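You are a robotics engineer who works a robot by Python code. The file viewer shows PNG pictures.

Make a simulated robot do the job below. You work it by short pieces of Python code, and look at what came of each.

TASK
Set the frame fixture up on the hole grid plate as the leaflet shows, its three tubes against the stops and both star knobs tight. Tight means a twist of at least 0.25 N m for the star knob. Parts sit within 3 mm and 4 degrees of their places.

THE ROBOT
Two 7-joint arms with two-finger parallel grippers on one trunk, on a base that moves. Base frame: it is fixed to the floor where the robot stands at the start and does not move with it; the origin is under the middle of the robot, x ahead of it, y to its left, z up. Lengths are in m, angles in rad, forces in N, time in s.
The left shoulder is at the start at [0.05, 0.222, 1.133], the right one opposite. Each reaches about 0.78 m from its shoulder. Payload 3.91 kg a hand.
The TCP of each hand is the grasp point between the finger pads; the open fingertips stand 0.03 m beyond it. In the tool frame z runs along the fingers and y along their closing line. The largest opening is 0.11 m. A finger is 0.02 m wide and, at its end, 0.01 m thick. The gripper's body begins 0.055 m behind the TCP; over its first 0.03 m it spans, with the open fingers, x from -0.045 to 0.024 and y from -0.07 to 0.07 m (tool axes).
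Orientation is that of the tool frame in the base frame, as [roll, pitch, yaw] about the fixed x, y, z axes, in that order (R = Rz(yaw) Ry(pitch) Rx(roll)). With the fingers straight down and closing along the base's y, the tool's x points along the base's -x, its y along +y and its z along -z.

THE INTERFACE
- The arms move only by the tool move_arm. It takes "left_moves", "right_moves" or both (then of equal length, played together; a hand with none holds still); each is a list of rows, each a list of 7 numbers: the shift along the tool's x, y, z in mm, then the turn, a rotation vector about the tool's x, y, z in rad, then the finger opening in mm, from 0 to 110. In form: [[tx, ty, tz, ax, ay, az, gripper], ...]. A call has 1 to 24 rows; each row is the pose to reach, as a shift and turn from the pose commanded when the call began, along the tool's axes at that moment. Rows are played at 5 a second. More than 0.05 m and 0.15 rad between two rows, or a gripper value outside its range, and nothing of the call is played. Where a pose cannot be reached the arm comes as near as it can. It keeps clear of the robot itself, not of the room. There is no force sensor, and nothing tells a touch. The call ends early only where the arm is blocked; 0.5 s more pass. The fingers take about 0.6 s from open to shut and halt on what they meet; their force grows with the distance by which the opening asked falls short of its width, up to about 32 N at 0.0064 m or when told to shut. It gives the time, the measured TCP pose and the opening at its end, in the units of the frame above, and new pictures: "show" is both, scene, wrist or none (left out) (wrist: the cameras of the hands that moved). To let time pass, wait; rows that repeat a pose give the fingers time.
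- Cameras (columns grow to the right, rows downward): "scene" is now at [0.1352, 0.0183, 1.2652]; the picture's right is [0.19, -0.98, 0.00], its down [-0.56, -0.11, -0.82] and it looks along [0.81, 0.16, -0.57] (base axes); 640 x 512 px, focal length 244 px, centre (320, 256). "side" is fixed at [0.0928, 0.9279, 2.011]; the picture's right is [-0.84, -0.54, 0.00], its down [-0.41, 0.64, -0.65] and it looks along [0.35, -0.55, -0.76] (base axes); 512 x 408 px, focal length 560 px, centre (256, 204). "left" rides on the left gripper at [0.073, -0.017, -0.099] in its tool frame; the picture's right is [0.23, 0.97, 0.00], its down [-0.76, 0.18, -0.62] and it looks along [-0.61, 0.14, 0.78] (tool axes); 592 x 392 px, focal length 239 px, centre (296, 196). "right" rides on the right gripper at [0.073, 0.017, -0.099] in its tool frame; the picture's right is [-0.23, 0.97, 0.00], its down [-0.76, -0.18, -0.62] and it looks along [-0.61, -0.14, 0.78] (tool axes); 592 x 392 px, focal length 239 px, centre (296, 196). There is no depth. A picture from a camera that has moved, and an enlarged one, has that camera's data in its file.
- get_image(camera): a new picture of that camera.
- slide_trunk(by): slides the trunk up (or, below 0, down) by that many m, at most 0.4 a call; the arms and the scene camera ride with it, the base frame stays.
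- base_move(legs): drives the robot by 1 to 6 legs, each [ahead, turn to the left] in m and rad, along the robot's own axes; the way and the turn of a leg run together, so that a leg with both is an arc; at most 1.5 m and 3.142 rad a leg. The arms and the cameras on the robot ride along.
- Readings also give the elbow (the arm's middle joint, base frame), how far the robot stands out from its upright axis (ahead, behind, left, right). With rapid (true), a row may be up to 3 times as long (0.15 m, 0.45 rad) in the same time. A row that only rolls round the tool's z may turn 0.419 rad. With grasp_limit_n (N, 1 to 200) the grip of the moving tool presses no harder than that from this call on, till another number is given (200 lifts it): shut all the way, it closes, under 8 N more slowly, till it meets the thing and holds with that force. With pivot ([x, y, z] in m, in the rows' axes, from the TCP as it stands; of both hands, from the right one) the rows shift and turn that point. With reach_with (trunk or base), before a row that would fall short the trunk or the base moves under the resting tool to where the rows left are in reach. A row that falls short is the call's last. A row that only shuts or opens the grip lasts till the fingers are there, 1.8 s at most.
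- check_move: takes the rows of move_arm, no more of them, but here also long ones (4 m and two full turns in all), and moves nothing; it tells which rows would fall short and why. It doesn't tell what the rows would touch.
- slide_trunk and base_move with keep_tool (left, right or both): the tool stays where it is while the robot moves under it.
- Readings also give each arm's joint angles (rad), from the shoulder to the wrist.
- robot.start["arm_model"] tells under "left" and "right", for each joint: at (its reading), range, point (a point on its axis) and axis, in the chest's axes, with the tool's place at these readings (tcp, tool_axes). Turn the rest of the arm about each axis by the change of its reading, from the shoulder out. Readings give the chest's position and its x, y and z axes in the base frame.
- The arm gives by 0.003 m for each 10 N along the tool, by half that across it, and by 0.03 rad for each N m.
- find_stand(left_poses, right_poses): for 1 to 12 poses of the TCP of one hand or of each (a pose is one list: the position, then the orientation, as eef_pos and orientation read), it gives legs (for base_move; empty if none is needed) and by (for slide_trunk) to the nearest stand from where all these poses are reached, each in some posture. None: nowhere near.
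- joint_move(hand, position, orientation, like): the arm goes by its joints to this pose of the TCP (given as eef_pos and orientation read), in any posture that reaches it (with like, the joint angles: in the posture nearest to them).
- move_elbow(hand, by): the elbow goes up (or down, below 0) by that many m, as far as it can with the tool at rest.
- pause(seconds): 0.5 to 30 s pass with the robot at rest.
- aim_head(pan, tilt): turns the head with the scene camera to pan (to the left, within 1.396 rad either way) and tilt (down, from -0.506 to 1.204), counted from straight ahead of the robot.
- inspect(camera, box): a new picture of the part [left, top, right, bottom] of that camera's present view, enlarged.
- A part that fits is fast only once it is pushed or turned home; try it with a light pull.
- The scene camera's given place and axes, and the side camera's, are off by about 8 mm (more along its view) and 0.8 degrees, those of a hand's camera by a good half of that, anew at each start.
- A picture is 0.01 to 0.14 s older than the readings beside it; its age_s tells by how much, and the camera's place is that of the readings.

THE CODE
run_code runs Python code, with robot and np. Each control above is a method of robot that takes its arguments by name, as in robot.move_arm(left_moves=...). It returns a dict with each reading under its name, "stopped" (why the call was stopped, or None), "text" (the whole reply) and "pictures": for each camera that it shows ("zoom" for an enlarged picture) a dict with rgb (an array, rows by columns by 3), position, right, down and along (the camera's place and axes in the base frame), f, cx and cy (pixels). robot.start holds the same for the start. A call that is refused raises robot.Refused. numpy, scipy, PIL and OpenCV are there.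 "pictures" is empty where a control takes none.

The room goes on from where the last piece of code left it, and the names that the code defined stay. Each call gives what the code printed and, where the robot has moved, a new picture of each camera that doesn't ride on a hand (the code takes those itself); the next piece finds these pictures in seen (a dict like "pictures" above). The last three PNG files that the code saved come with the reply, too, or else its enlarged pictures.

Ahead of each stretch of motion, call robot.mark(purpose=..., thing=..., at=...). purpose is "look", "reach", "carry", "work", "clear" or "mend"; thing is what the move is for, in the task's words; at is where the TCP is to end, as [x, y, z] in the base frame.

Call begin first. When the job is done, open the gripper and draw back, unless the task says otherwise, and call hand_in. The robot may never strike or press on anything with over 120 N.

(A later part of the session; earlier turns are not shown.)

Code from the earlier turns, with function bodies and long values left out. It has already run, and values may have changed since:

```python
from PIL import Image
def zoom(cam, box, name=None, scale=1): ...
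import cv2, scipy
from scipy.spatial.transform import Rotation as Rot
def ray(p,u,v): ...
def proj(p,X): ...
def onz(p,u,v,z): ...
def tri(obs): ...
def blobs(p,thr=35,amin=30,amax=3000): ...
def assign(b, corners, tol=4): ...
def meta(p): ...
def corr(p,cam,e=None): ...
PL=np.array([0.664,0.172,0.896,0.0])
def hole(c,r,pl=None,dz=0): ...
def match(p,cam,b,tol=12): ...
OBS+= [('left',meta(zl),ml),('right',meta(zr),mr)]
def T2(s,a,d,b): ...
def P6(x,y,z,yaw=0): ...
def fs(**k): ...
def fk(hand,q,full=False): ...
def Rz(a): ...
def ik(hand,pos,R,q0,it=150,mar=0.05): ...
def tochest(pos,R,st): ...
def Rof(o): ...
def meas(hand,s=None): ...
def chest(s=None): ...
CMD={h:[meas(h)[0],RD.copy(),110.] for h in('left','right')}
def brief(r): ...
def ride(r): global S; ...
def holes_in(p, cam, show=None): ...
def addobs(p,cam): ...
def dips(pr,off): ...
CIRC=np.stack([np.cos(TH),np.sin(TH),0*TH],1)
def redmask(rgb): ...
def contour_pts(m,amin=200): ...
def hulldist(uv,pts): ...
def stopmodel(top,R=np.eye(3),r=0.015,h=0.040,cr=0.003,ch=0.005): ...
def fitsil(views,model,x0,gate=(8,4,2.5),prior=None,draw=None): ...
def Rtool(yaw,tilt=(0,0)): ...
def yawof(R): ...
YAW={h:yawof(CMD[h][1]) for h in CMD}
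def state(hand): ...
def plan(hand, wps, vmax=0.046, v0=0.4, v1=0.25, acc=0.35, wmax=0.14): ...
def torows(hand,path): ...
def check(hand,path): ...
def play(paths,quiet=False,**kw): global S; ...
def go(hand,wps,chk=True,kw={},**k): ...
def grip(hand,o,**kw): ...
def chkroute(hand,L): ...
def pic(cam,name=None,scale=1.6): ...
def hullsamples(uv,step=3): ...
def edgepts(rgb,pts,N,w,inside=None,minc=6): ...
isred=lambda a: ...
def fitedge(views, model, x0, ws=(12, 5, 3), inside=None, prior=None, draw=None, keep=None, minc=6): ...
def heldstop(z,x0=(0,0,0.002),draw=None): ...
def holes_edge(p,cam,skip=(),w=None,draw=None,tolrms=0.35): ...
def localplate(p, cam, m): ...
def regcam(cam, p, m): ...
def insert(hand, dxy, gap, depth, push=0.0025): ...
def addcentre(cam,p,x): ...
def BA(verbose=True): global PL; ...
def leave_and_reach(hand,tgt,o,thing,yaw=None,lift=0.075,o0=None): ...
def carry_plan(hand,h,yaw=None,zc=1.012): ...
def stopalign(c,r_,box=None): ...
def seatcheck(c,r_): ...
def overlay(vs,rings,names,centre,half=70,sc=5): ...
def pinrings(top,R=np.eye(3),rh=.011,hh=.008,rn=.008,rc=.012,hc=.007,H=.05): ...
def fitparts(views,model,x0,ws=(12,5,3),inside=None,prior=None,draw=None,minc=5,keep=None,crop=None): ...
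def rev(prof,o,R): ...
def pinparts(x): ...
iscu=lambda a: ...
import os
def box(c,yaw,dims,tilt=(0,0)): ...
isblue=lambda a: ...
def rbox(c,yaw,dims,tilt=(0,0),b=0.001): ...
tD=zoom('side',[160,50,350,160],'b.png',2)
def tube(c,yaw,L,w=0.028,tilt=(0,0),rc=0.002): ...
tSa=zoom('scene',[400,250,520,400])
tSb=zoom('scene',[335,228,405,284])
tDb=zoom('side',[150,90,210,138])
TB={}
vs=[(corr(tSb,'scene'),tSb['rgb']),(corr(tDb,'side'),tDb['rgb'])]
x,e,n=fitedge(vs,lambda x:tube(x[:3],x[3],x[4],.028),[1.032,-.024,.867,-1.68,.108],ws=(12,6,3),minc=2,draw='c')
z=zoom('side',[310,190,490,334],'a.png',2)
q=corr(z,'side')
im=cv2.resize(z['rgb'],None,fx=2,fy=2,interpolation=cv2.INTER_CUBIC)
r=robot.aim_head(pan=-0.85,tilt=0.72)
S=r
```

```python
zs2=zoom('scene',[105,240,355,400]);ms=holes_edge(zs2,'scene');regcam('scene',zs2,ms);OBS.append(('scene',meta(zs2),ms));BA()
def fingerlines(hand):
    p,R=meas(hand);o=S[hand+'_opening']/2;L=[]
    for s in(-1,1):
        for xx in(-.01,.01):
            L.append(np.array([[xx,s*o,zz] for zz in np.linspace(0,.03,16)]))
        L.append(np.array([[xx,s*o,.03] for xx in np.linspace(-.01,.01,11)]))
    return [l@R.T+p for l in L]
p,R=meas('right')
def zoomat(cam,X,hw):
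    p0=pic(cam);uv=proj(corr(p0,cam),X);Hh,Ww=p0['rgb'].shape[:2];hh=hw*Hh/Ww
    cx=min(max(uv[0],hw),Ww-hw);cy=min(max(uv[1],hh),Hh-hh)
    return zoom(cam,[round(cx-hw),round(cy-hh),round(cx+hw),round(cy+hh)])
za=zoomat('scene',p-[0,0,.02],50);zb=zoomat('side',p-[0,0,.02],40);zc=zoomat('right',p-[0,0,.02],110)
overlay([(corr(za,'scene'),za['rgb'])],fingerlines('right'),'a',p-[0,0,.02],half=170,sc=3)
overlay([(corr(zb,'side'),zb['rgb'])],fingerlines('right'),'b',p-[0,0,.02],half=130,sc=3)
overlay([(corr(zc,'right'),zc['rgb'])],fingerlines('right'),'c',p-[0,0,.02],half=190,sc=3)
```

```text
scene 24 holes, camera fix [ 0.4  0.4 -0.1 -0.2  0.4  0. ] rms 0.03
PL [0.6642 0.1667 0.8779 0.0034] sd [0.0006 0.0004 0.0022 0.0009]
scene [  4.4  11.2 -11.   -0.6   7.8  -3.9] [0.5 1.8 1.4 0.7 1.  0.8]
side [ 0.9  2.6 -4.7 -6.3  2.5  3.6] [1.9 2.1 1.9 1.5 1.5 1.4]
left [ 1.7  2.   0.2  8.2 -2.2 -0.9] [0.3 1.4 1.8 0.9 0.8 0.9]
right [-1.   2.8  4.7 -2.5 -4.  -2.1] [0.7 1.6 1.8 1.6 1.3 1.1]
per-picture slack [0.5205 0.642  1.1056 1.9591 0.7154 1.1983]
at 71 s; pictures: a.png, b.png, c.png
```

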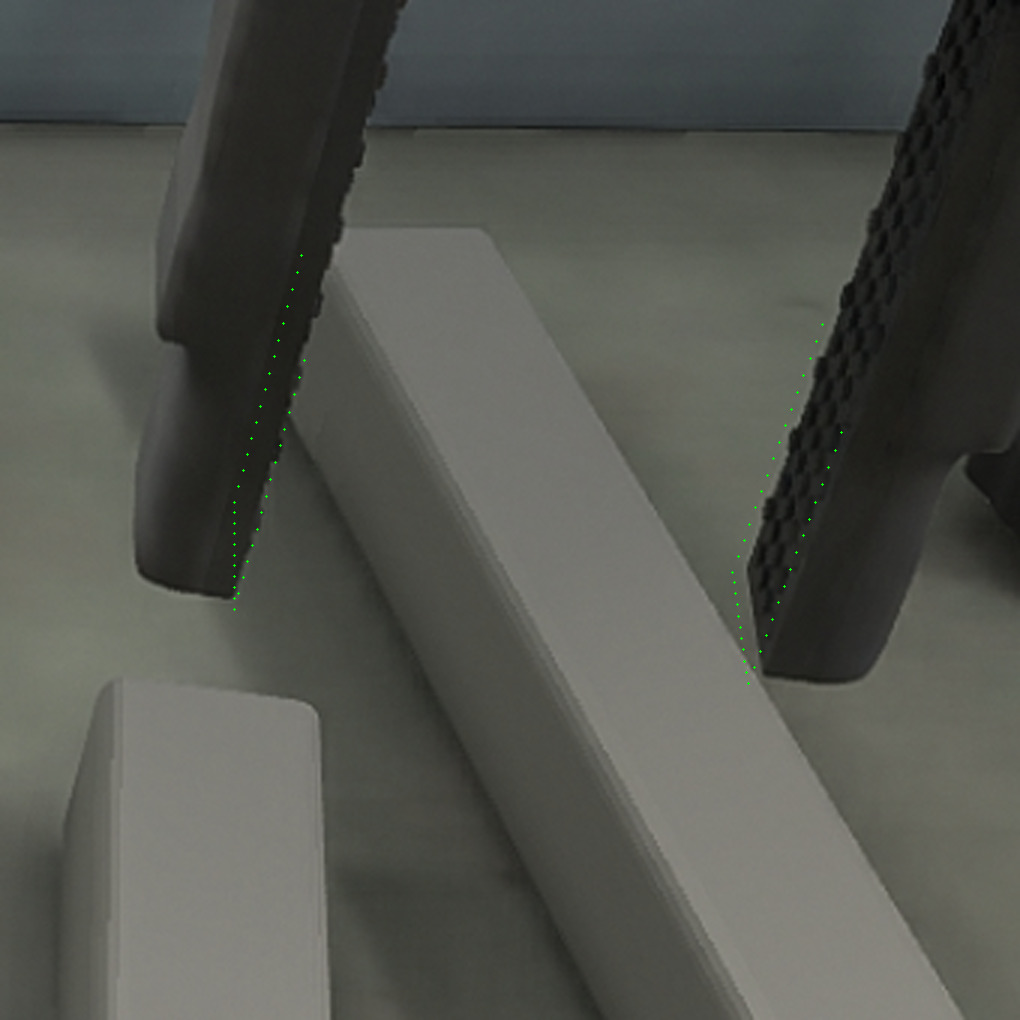

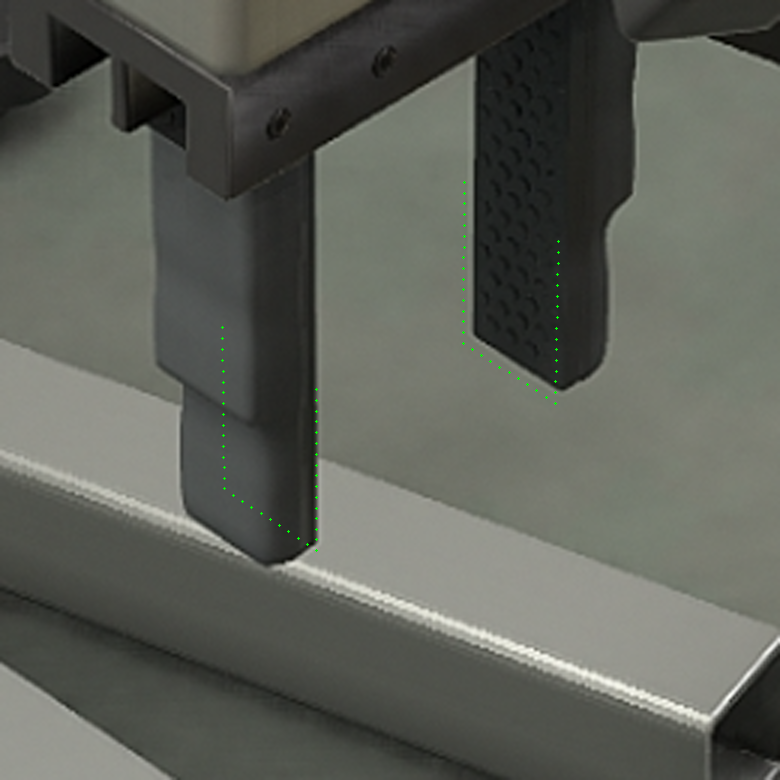

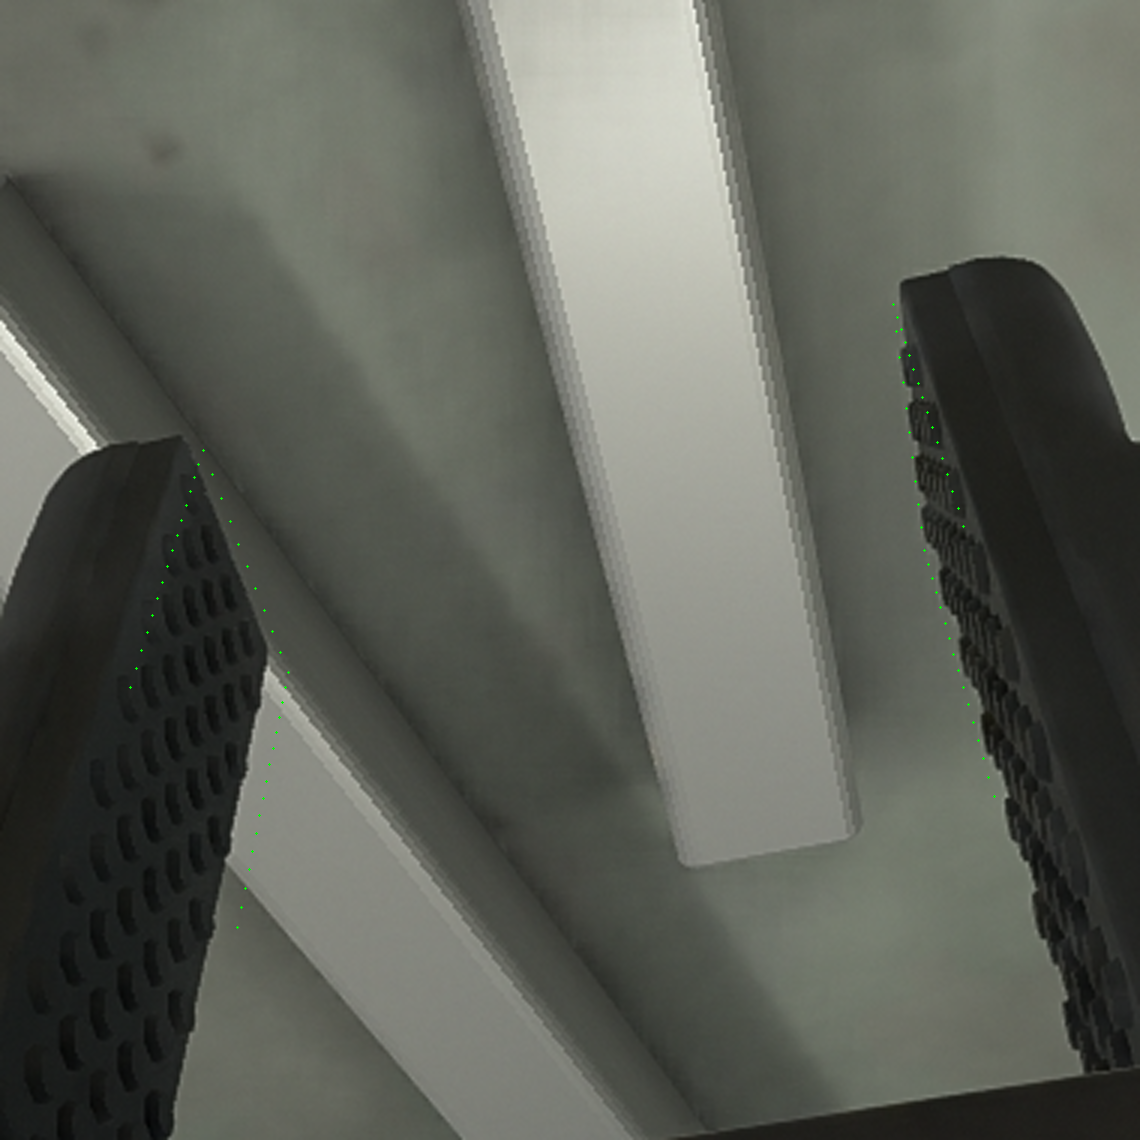

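```python
ZT=PL[2]-0.0254
zc2=zoom('right',[130,0,450,212])
vs=[(corr(zc2,'right'),zc2['rgb'])]
x,e,n=fitedge(vs,lambda x:tube([x[0],x[1],ZT+.014],x[2],.26),[.7805,-.1553,-.227],ws=(6,3,2),minc=3);print('wrist',x,e,n)
vs=[(corr(tSa,'scene'),tSa['rgb']),(corr(tD,'side'),tD['rgb'])]
for k in('t1','t2'):
    x,e,n=fitedge(vs,lambda x:tube([x[0],x[1],ZT+.014],x[2],.26),[*TB[k][:2],TB[k][3]],ws=(4,2),minc=3);print(k,x,e,n);TB[k+'f']=x
t=TB['t1f'];tgt=np.array([t[0]+0.0005,t[1]-0.0005,ZT+0.0375])
robot.mark(purpose='reach',thing='long tube',at=[float(v) for v in tgt])
r=go('right',[dict(p=tgt+[0,0,.05],yaw=t[2]+0.002,r=.02),dict(p=tgt)])
zc2=zoom('right',[100,0,480,250])
x,e,n=fitedge([(corr(zc2,'right'),zc2['rgb'])],lambda x:tube([x[0],x[1],ZT+.014],x[2],.26),t,ws=(8,4,2),minc=3,draw='a',prior=np.array([.001,.01,1]));p,R=meas('right');print(x,e,n,R.T@(np.r_[x[:2],ZT+.014]-p)*1000,yawof(R))
```

```text
wrist [ 0.7771 -0.1548 -0.227 ] 1.3 [265]
t1 [ 0.78   -0.1558 -0.228 ] 0.45 [268, 157]
t2 [ 0.8994 -0.2482  0.0392] 0.35 [237, 157]
5 rows: every row is in reach
STOPPED time: 72.0
left_eef_pos: [0.0051, 0.5238, 1.0198]
left_orientation: [-3.137, 0.0, -1.58]
left_opening: 0.0459
left_joint angles: [1.449, 2.021, -1.278, 1.892, -1.459, 1.724, -2.555]
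left_elbow: [-0.1371, 0.2783, 1.1611]
right_eef_pos: [0.7813, -0.1547, 0.9101]
right_orientation: [3.14, 0.001, 2.907]
right_opening: 0.0501
right_joint angles: [1.456, 2.075, -1.665, 2.18, -1.637, 1.377, -1.936]
right_elbow: [0.6065, -0.3787, 1.1568]
right joints allow a turn about the tool's z of: [4.887, -1.047]
trunk travel left (down, up): [-0.386, 0.097]
robot x, y, heading: [0.2796, -0.0012, 0.863]
stands out: [0.293, 0.293, 0.608, 0.549]
chest position: [0.2795, 0.0002, 1.1432]
chest axes: [[0.6495, 0.7603, 0.0], [-0.7603, 0.6495, 0.0], [0.0, 0.0, 1.0]]
head pan, tilt: [-0.85, 0.719]
stopped in row 5 (right hand): the arm was blocked; the commanded pose is now the measured one
t 72.0 stopped stopped in row 5 (right hand): the arm was blocked; the commanded pose is now the measured one
left [0.0051 0.5238 1.0198] yaw 89.47 open 0.0459 meas-cmd [-0.2 -0.4 -0.2] [-0.1 -4.6 -1.9] q [1.449, 2.021, -1.278, 1.892, -1.459, 1.724, -2.555]
right [ 0.7813 -0.1547  0.9101] yaw -13.44 open 0.0501 meas-cmd [ 0.8  1.6 20.1] [ 1.5 -1.5 -8.6] q [1.456, 2.075, -1.665, 2.18, -1.637, 1.377, -1.936]
chest [0.2795, 0.0002, 1.1432] [0.2796, -0.0012, 0.863]
[ 0.78   -0.1525 -0.1856] 0.56 [20] [ 1.8042  1.7409 43.5644] -0.23459265358979323
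at 72 s; pictures: scene, side, a.png
```

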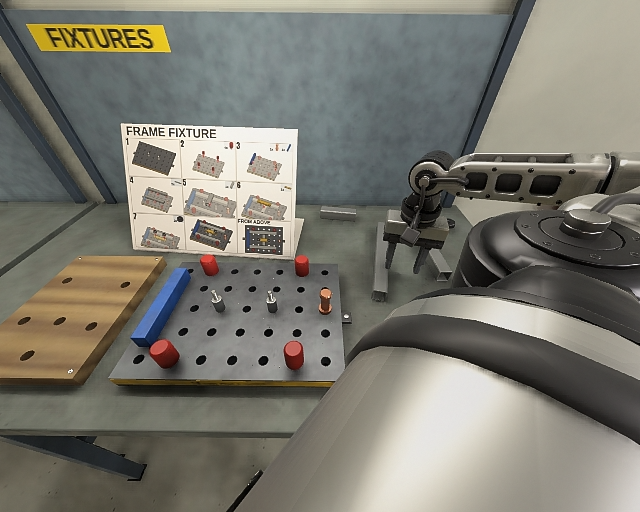

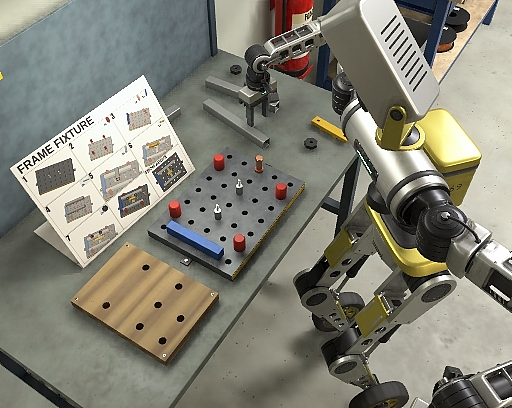

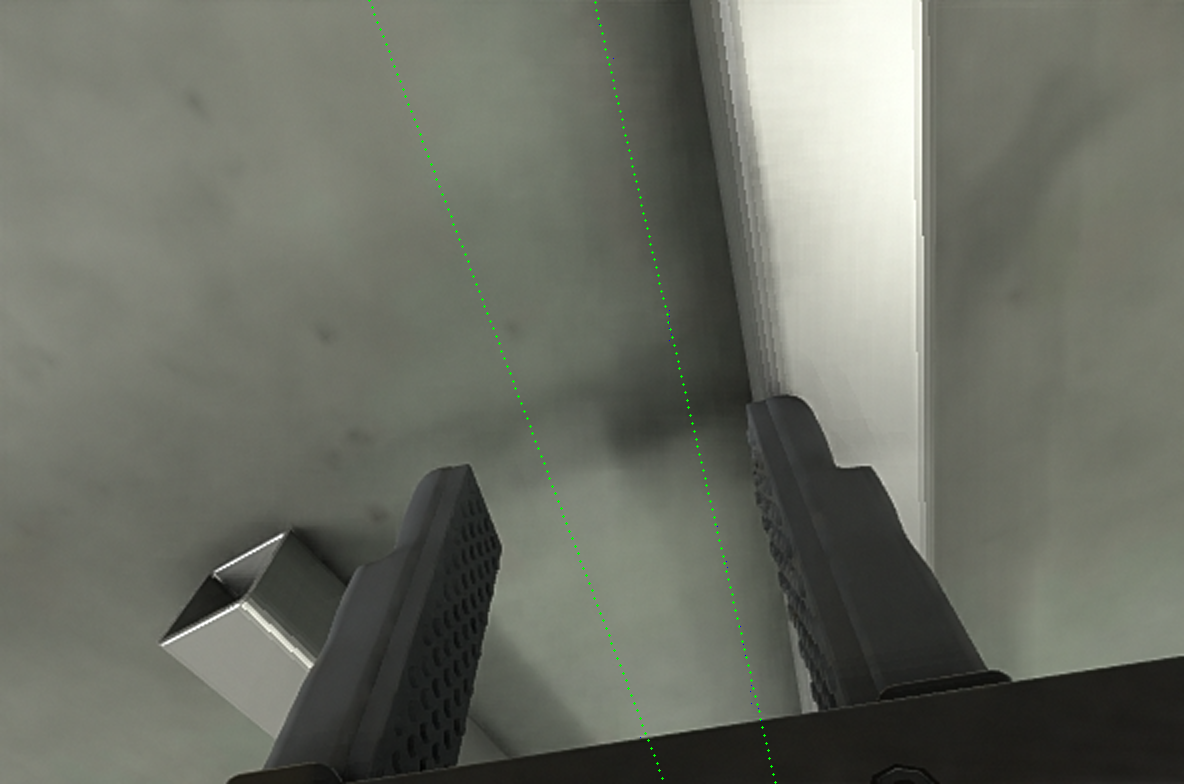

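```python
def resync(hand):
    p,R=meas(hand);CMD[hand][0]=p;CMD[hand][1]=R;YAW[hand]=state(hand)[3]
resync('right')
tD2=zoom('side',[160,50,350,160]);tS3=zoom('scene',[350,200,480,304])
q=corr(tD2,'side')
a=onz(q,*(np.array([(268-255)*512/190+256,(139-105)*512/190+204])),ZT+.028);print(a)
vs=[(corr(tD2,'side'),tD2['rgb']),(corr(zc2,'right'),zc2['rgb']),(corr(tS3,'scene'),tS3['rgb'])]
Image.fromarray(tD2['rgb']).resize((1024,816),Image.LANCZOS).save('a.png');Image.fromarray(tS3['rgb']).resize((1024,819),Image.LANCZOS).save('b.png')
d=np.abs(tD2['rgb'].astype(int)-tD['rgb'].astype(int)).max(2).clip(0,85)*3;Image.fromarray(d.astype(np.uint8)).resize((1024,816)).save('c.png')
```

```text
[ 0.71   -0.1022  0.8805]
at 72 s; pictures: a.png, b.png, c.png
```

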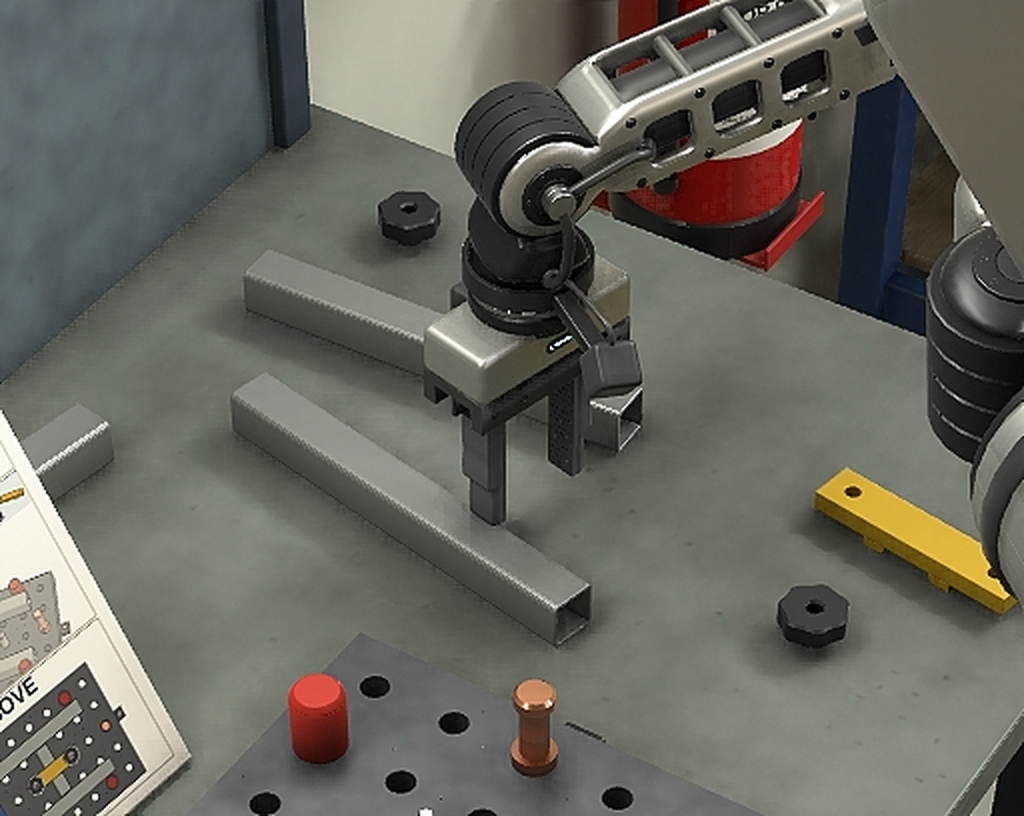

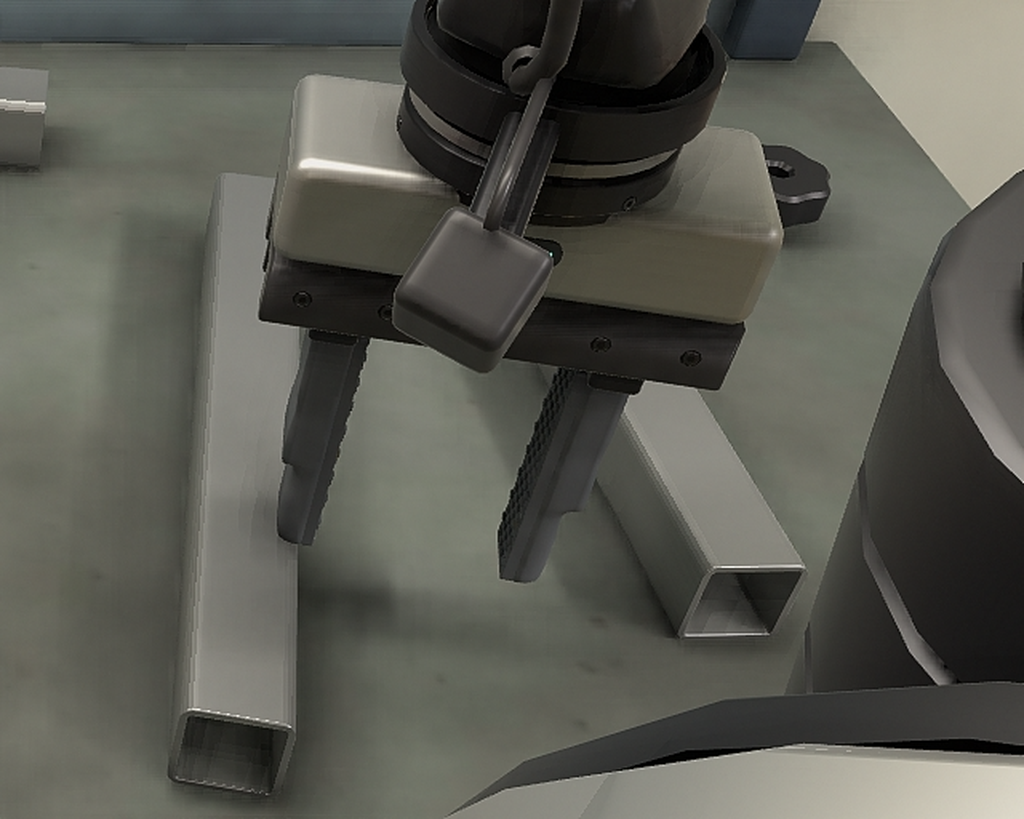

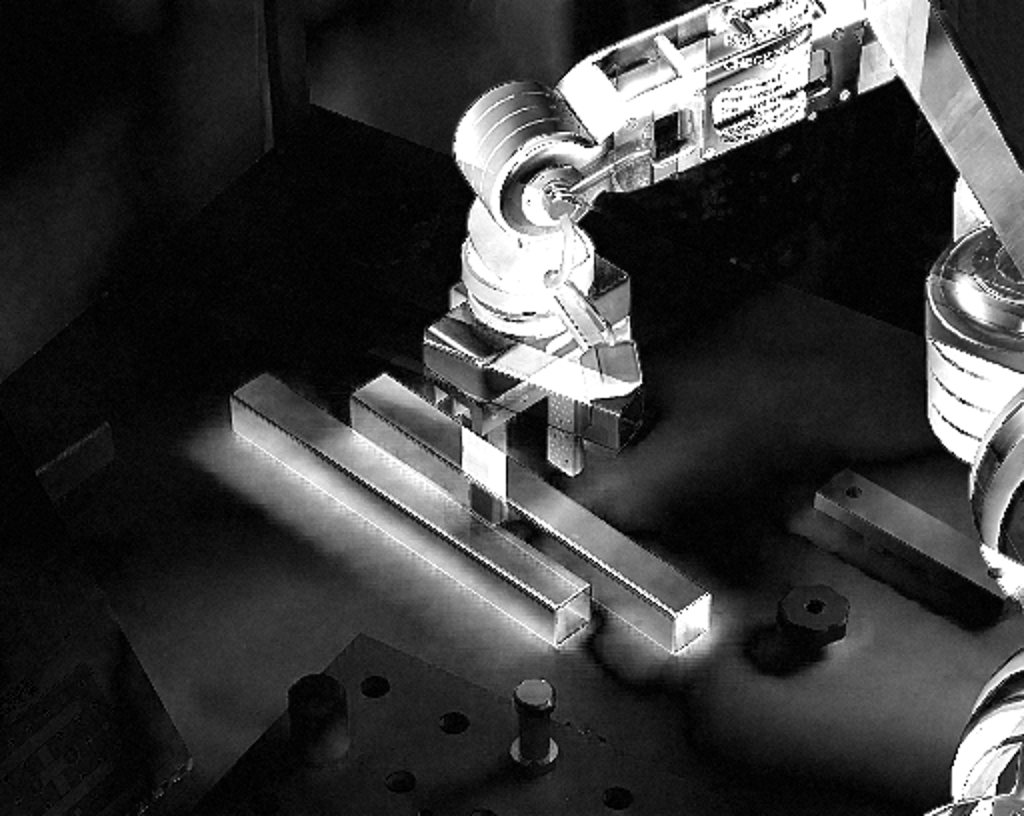

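```python
q=corr(tD2,'side')
c=np.mean([onz(q,u/2,v/2,ZT+.028) for u,v in((232,396),(265,373),(556,608),(591,586))],0);print(c)
x,e,n=fitedge(vs,lambda x:tube([x[0],x[1],ZT+.014],x[2],.26),[c[0],c[1],-.22],ws=(8,4,2),minc=3,draw='abc');print(x,e,n);t=x
tgt=np.array([t[0]+0.0003,t[1],ZT+0.0375])
robot.mark(purpose='mend',thing='long tube',at=[float(v) for v in tgt])
p0=CMD['right'][0].copy()
r=go('right',[dict(p=p0+[0,0,.025],tilt=(0,0),r=.015),dict(p=tgt+[0,0,.045],yaw=t[2]+0.003,o=54,r=.012),dict(p=tgt+[0,0,.033])],vmax=.03)
def tubecheck(t,L=.26,draw='a'):
    zc2=zoom('right',[100,0,480,250])
    x,e,n=fitedge([(corr(zc2,'right'),zc2['rgb'])],lambda x:tube([x[0],x[1],ZT+.014],x[2],L),t,ws=(10,4,2),minc=3,draw=draw,prior=np.array([.002,.01,1]));p,R=meas('right');print(x,e,n,'in tool',(R.T@(np.r_[x[:2],ZT+.014]-p)*1000).round(1),'yaw',yawof(R));return x,e,n
tubecheck(t);os.remove('b.png');os.remove('c.png')
```

```text
[ 0.8383 -0.1209  0.8805]
[ 0.8387 -0.1221 -0.1968] 0.94 [156, 220, 265]
6 rows: every row is in reach
t 73.8 stopped None
left [0.0052 0.5238 1.0198] yaw 89.47 open 0.0459 meas-cmd [-0.1 -0.4 -0.2] [-0.1 -2.6 -1.9] q [1.449, 2.021, -1.278, 1.892, -1.459, 1.726, -2.555]
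right [ 0.8394 -0.1228  0.9227] yaw -10.92 open 0.0538 meas-cmd [ 0.4 -0.7 -0.3] [1.  1.8 3.2] q [1.429, 1.861, -1.569, 1.958, -1.583, 1.431, -1.988]
chest [0.2795, 0.0002, 1.1432] [0.2796, -0.0012, 0.863]
[ 0.8387 -0.1223 -0.2003] 0.18 [248] in tool [ 0.7  0.3 56.2] yaw -0.19059265358979316
at 74 s; pictures: scene, side, a.png
```

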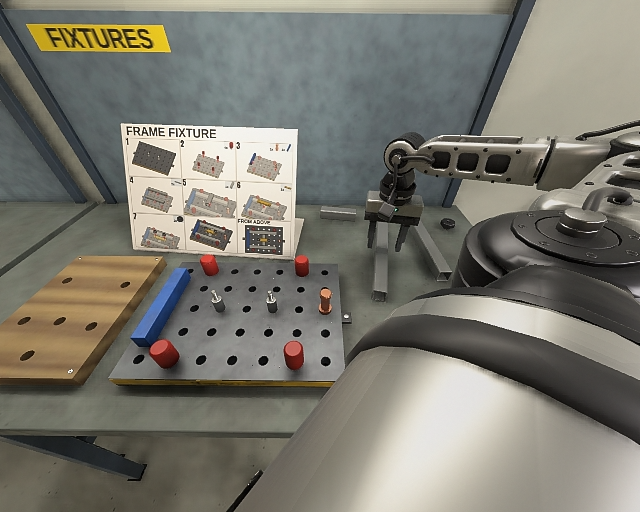

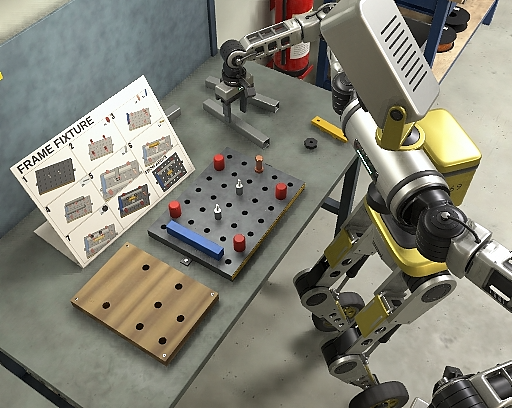

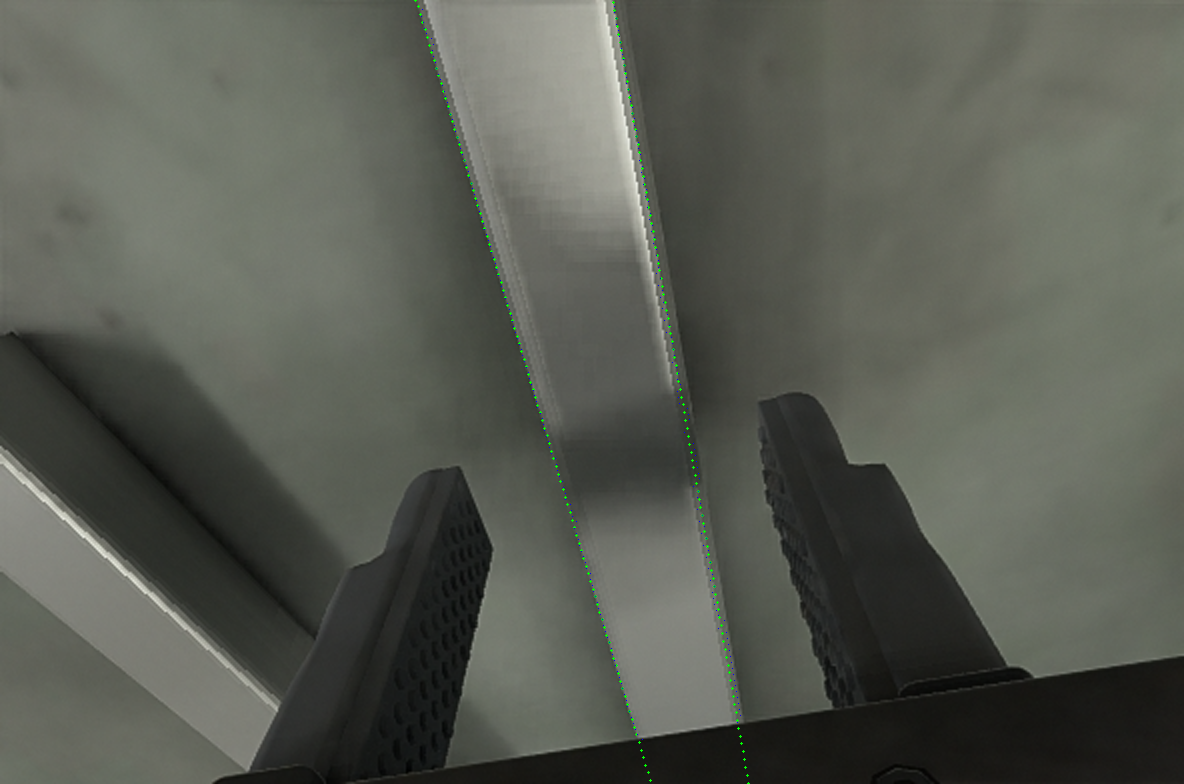

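```python
robot.mark(purpose='reach',thing='long tube',at=[float(v) for v in tgt])
r=go('right',[dict(p=tgt+[0,0.0003,0],yaw=-0.2,o=46)],vmax=.02,chk=False,kw=dict(quiet=True))
x,e,n=tubecheck(t,draw=None)
def plate(a,b,dz=0): return hole(3-b/0.05,2-a/0.05,dz=dz)
if not r['stopped'] and e<0.8 and n[0]>120:
    r=grip('right',0);
    if 0.023<r['right_opening']<0.031:
        p0=CMD['right'][0].copy();h=plate(0.0675,0.004,0.045+0.0375)
        robot.mark(purpose='carry',thing='long tube',at=[float(v) for v in plate(0.071,0.008,0.0375)])
        r=go('right',[dict(p=p0+[0,0,.10],r=.05),dict(p=[h[0],h[1],.99],yaw=-np.pi/2+PL[3],r=.025),dict(p=h)],v0=0.25)
        pic('right','a.png');zd_=zoom('side',[140,110,315,250],'b.png',2)
```

```text
[ 0.8387 -0.1224 -0.1998] 0.23 [245] in tool [-0.6  0.2 23. ] yaw -0.1985926535897932
t 76.0 stopped None
left [0.0052 0.5238 1.0198] yaw 89.47 open 0.0459 meas-cmd [-0.1 -0.4 -0.2] [-0.1 -2.6 -1.9] q [1.449, 2.021, -1.278, 1.892, -1.459, 1.726, -2.555]
right [ 0.8381 -0.122   0.8895] yaw -11.38 open 0.0297 meas-cmd [-0.9 -0.2 -0.5] [-2.1  2.5  1.4] q [1.377, 1.836, -1.639, 1.941, -1.616, 1.316, -1.969]
chest [0.2795, 0.0002, 1.1432] [0.2796, -0.0012, 0.863]
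15 rows: every row is in reach
t 79.5 stopped None
left [0.0054 0.5239 1.0199] yaw 89.47 open 0.0459 meas-cmd [ 0.1 -0.3 -0.1] [-0.1 -2.6 -1.9] q [1.452, 2.021, -1.288, 1.895, -1.463, 1.717, -2.555]
right [0.7309 0.1701 0.9597] yaw -89.59 open 0.0297 meas-cmd [-0.8 -0.8 -0.7] [-0.   2.6  3.8] q [1.478, 0.953, -1.443, 1.901, -1.602, 1.639, 0.229]
chest [0.2802, 0.0008, 1.146] [0.2796, -0.0012, 0.863]
at 79 s; pictures: scene, side, a.png, b.png
```

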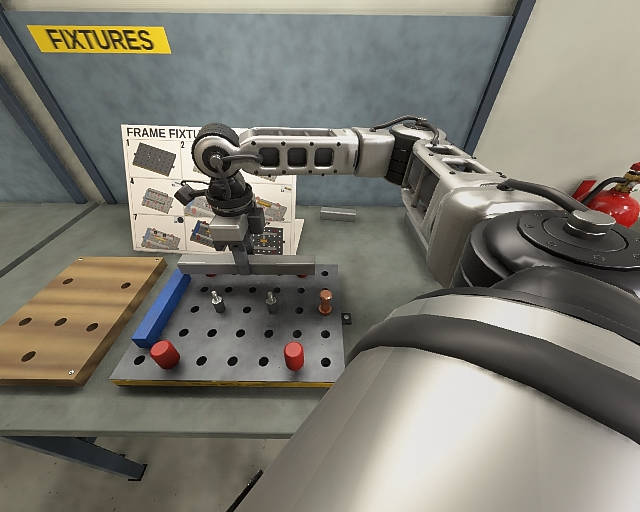

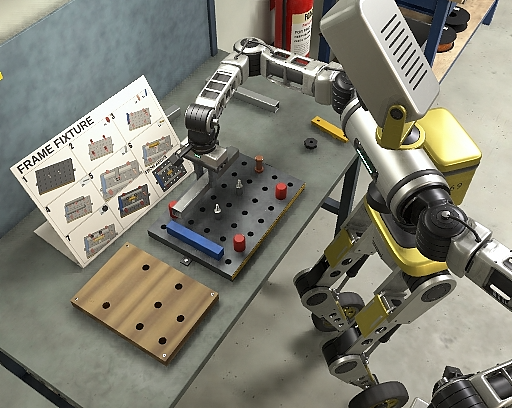

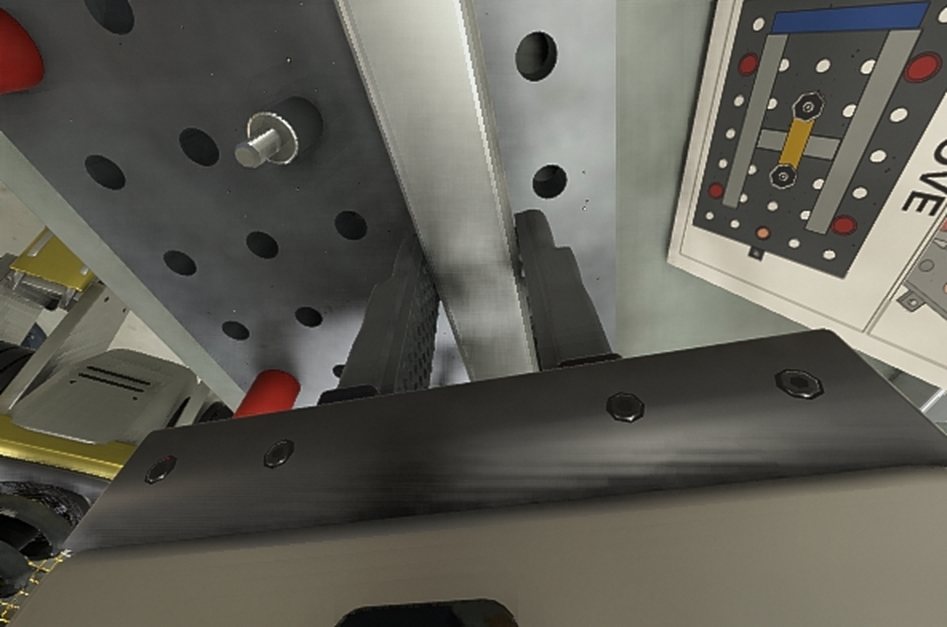

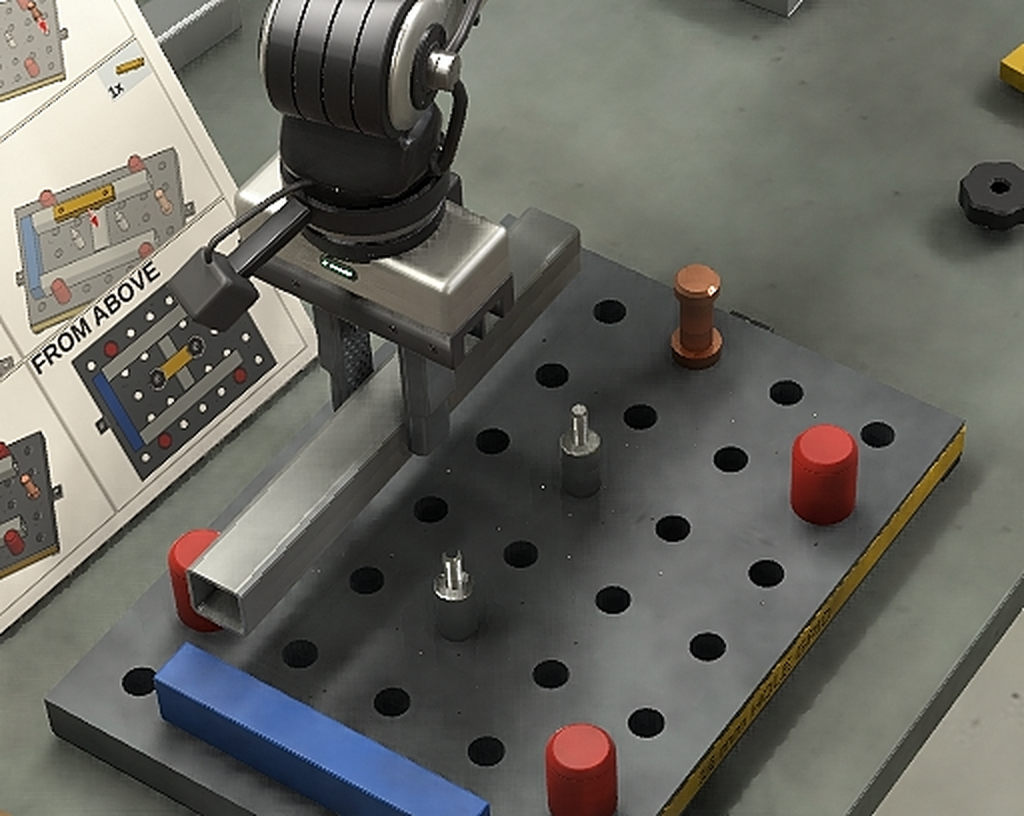

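```python
vs=[(corr(tSa,'scene'),tSa['rgb']),(corr(tD,'side'),tD['rgb'])]
x,e,n=fitedge(vs,lambda x:tube(x[:3],x[3],x[4],.03,rc=x[5]),[*TB['t2'][:5],.004],ws=(4,2),minc=3);print('t2',x,e,n);RC=x[5]
def regviews(hand='right',sbox=[105,225,355,400],dbox=[140,130,315,285],wbox=[60,0,460,265],add=True):
    zw=zoom(hand,wbox);m=holes_edge(zw,hand);el=regcam(hand,zw,m) if len(m)>=3 else None
    if add and len(m)>=5:OBS.append((hand,meta(zw),m))
    zs2=zoom('scene',sbox);ms=holes_edge(zs2,'scene');es=regcam('scene',zs2,ms) if len(ms)>=3 else None
    zd2=zoom('side',dbox);md=holes_edge(zd2,'side');ed=regcam('side',zd2,md) if len(md)>=3 else None
    return [(corr(zw,hand,el),zw['rgb']),(corr(zs2,'scene',es),zs2['rgb']),(corr(zd2,'side',ed),zd2['rgb'])],(el,es,ed)
vv,(el,es,ed)=regviews()
zs3=zoom('scene',[165,215,325,343]);vv[1]=(corr(zs3,'scene',es),zs3['rgb'])
p,R=meas('right')
def toplate(X):
    d=np.array(X)-PL[:3];return Rz(-PL[3])@d
x,e,n=fitedge(vv,lambda x:tube(x[:3],x[3],.26,.03,x[4:6],rc=RC),[*(p-[0,0,.023]),-np.pi/2+.007,0,0],ws=(6,3,2),minc=3,draw='abc');print(x,e,n,'plate coords mm',(toplate(x[:3])*1000).round(1),'yaw err',x[3]+np.pi/2-PL[3],'in tool',(R.T@(x[:3]-p)*1000).round(1))
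```

```text
t2 [ 0.899  -0.248   0.8668  0.0389  0.258   0.005 ] 0.2 [237, 156]
right 9 holes, camera fix [-0.5  1.8  1.2 -0.3 -0.7 -0.3] rms 0.03
scene 20 holes, camera fix [ 0.3  0.3 -0.  -0.2  0.1  0.1] rms 0.02
side 21 holes, camera fix [ 0.1 -0.1  0.4 -0.2 -0.   0.2] rms 0.03
[ 0.7294  0.1676  0.9353 -1.5634 -0.0021 -0.0028] 0.37 [240, 388, 169] plate coords mm [65.2  0.6 57.4] yaw err 0.004017907928385758 in tool [-2.5 -1.4 24.4]
at 79 s; pictures: a.png, b.png, c.png
```

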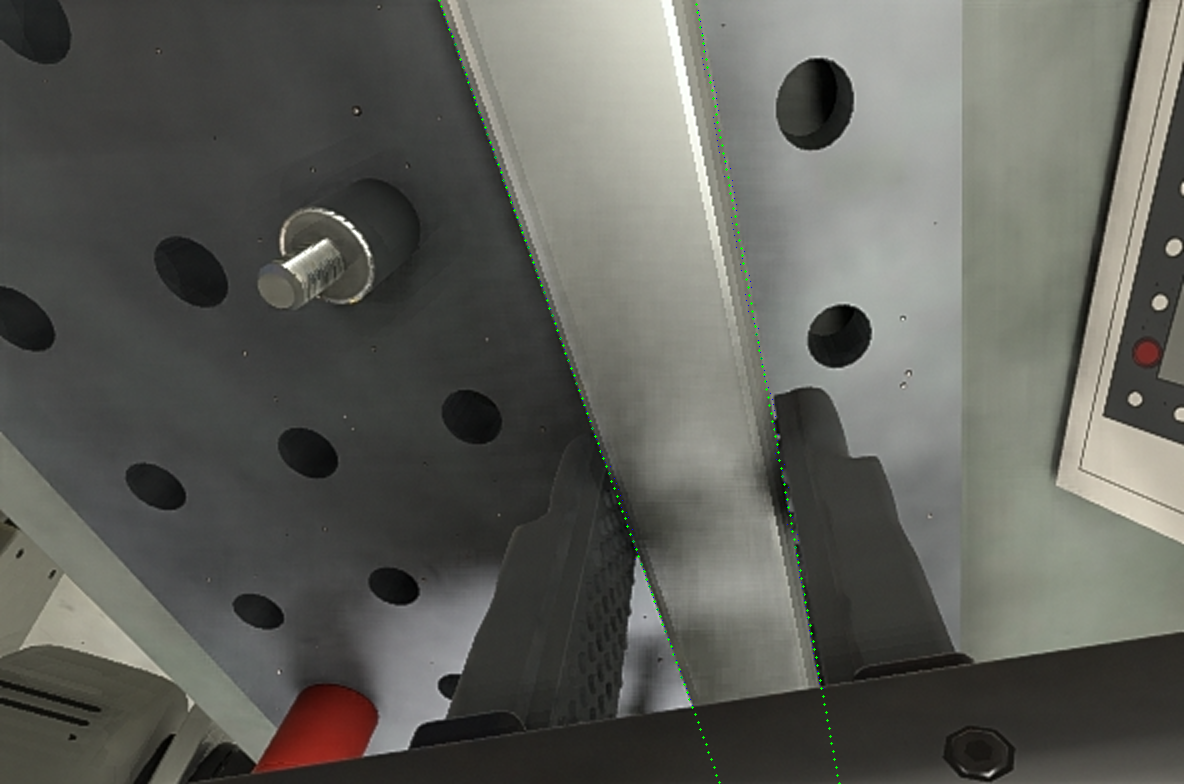

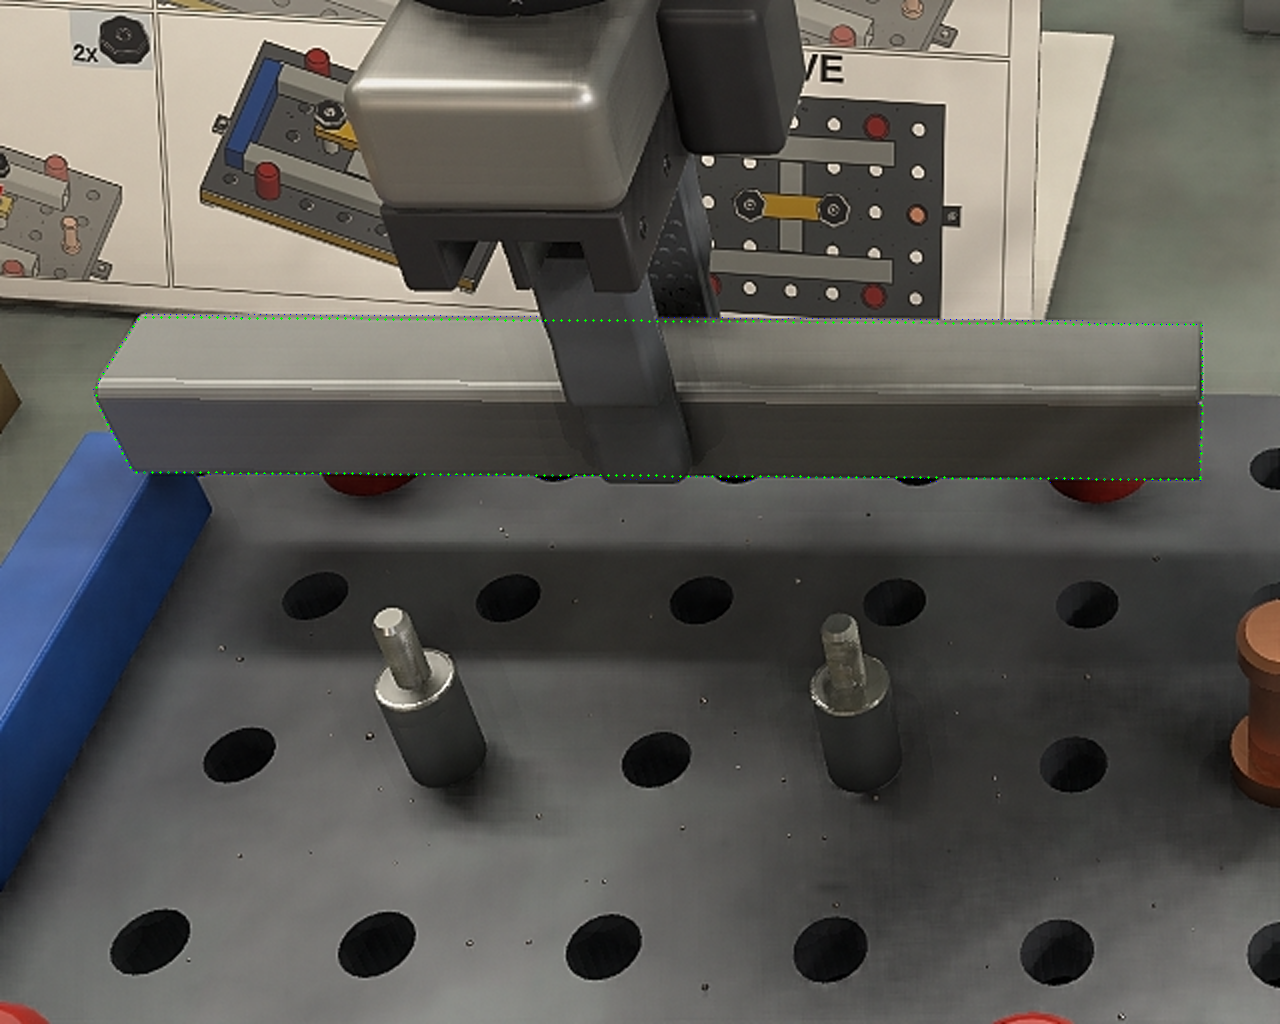

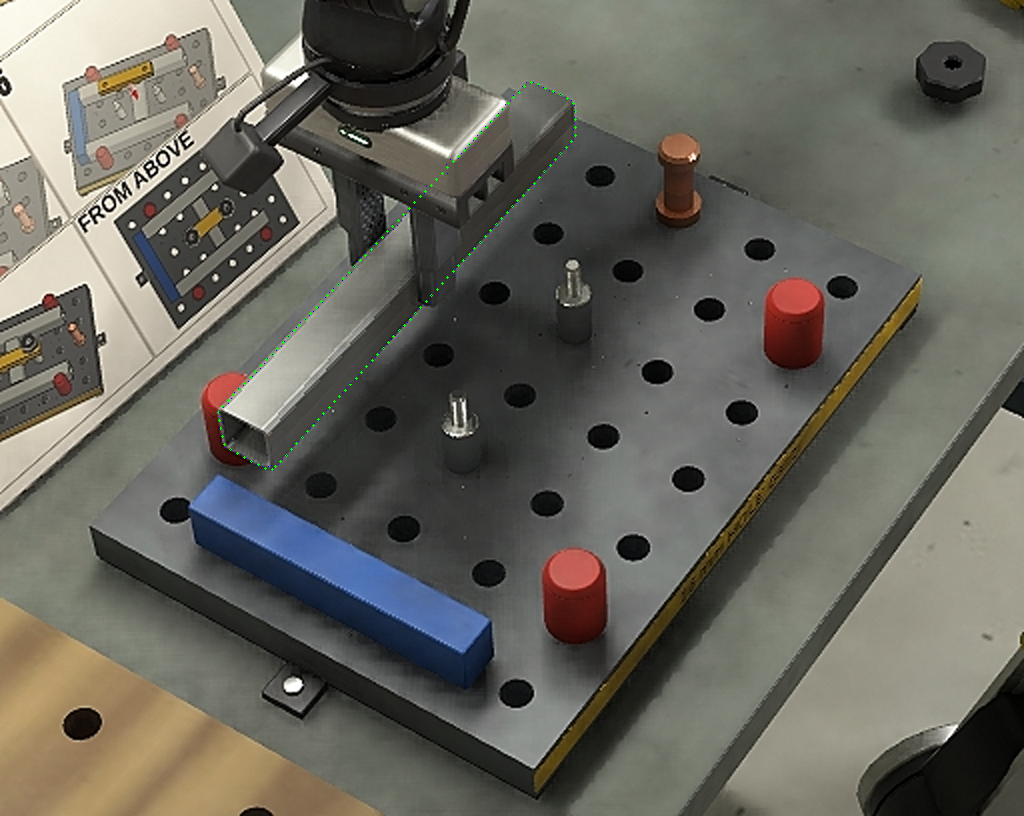

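```python
def placeby(hand,cur,pts,dyaw=0,**k):
    c0=CMD[hand][0].copy();w=[dict(p=c0+Rz(PL[3])@(np.array(t)-cur)/1000,r=0.003,yaw=YAW[hand]+dyaw) for t in pts]
    return go(hand,w,chk=False,**k)
cur=toplate(x[:3])*1000
e0=meas('right')[0]-CMD['right'][0]
r=placeby('right',cur,[(67,4.5,18)],dyaw=-0.004,vmax=.016,v1=0.3,kw=dict(quiet=True));print('lag',((meas('right')[0]-CMD['right'][0]-e0)*1000).round(1))
if not r['stopped']:
    r=placeby('right',np.array([67,4.5,18]),[(69,7,15.6),(71,9,14.6)],vmax=.003,v0=.8,v1=.5);print('lag',((meas('right')[0]-CMD['right'][0]-e0)*1000).round(1))
vv,(el,es,ed)=regviews(add=False)
zs3=zoom('scene',[170,225,330,353]);vv[1]=(corr(zs3,'scene',es),zs3['rgb'])
x,e,n=fitedge(vv,lambda x:tube(x[:3],x[3],.26,.03,x[4:6],rc=RC),[*plate(.07,.008,.015),-np.pi/2+PL[3],0,0],ws=(5,3,2),minc=3,draw='abc');print(x,e,n,'plate coords mm',(toplate(x[:3])*1000).round(1),'yaw err',x[3]+np.pi/2-PL[3])
```

```text
lag [ 0.1  0.5 -0. ]
t 81.9 stopped None
left [0.0051 0.5237 1.0199] yaw 89.47 open 0.0459 meas-cmd [-0.2 -0.5 -0.1] [-0.1 -2.6 -1.9] q [1.452, 2.021, -1.288, 1.895, -1.463, 1.717, -2.555]
right [0.735  0.1778 0.9181] yaw -89.87 open 0.0297 meas-cmd [-2.5 -1.5  0.5] [1.  4.6 2.8] q [1.4, 0.927, -1.48, 1.85, -1.677, 1.555, 0.209]
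chest [0.2799, 0.0005, 1.146] [0.2796, -0.0012, 0.863]
lag [-1.7 -0.7  1.2]
right 7 holes, camera fix [-1.1  2.4  1.2 -1.3 -0.7 -0.1] rms 0.02
scene 20 holes, camera fix [ 0.4  0.2 -0.1 -0.4  0.1 -0. ] rms 0.06
side 21 holes, camera fix [ 0.6 -0.4 -0.  -0.4 -0.4  0.3] rms 0.09
[ 0.7342  0.1758  0.8932 -1.5759 -0.013  -0.0005] 0.5 [240, 373, 157] plate coords mm [70.   8.9 15.3] yaw err -0.008502347617521874
at 82 s; pictures: scene, side, a.png, b.png, c.png
```

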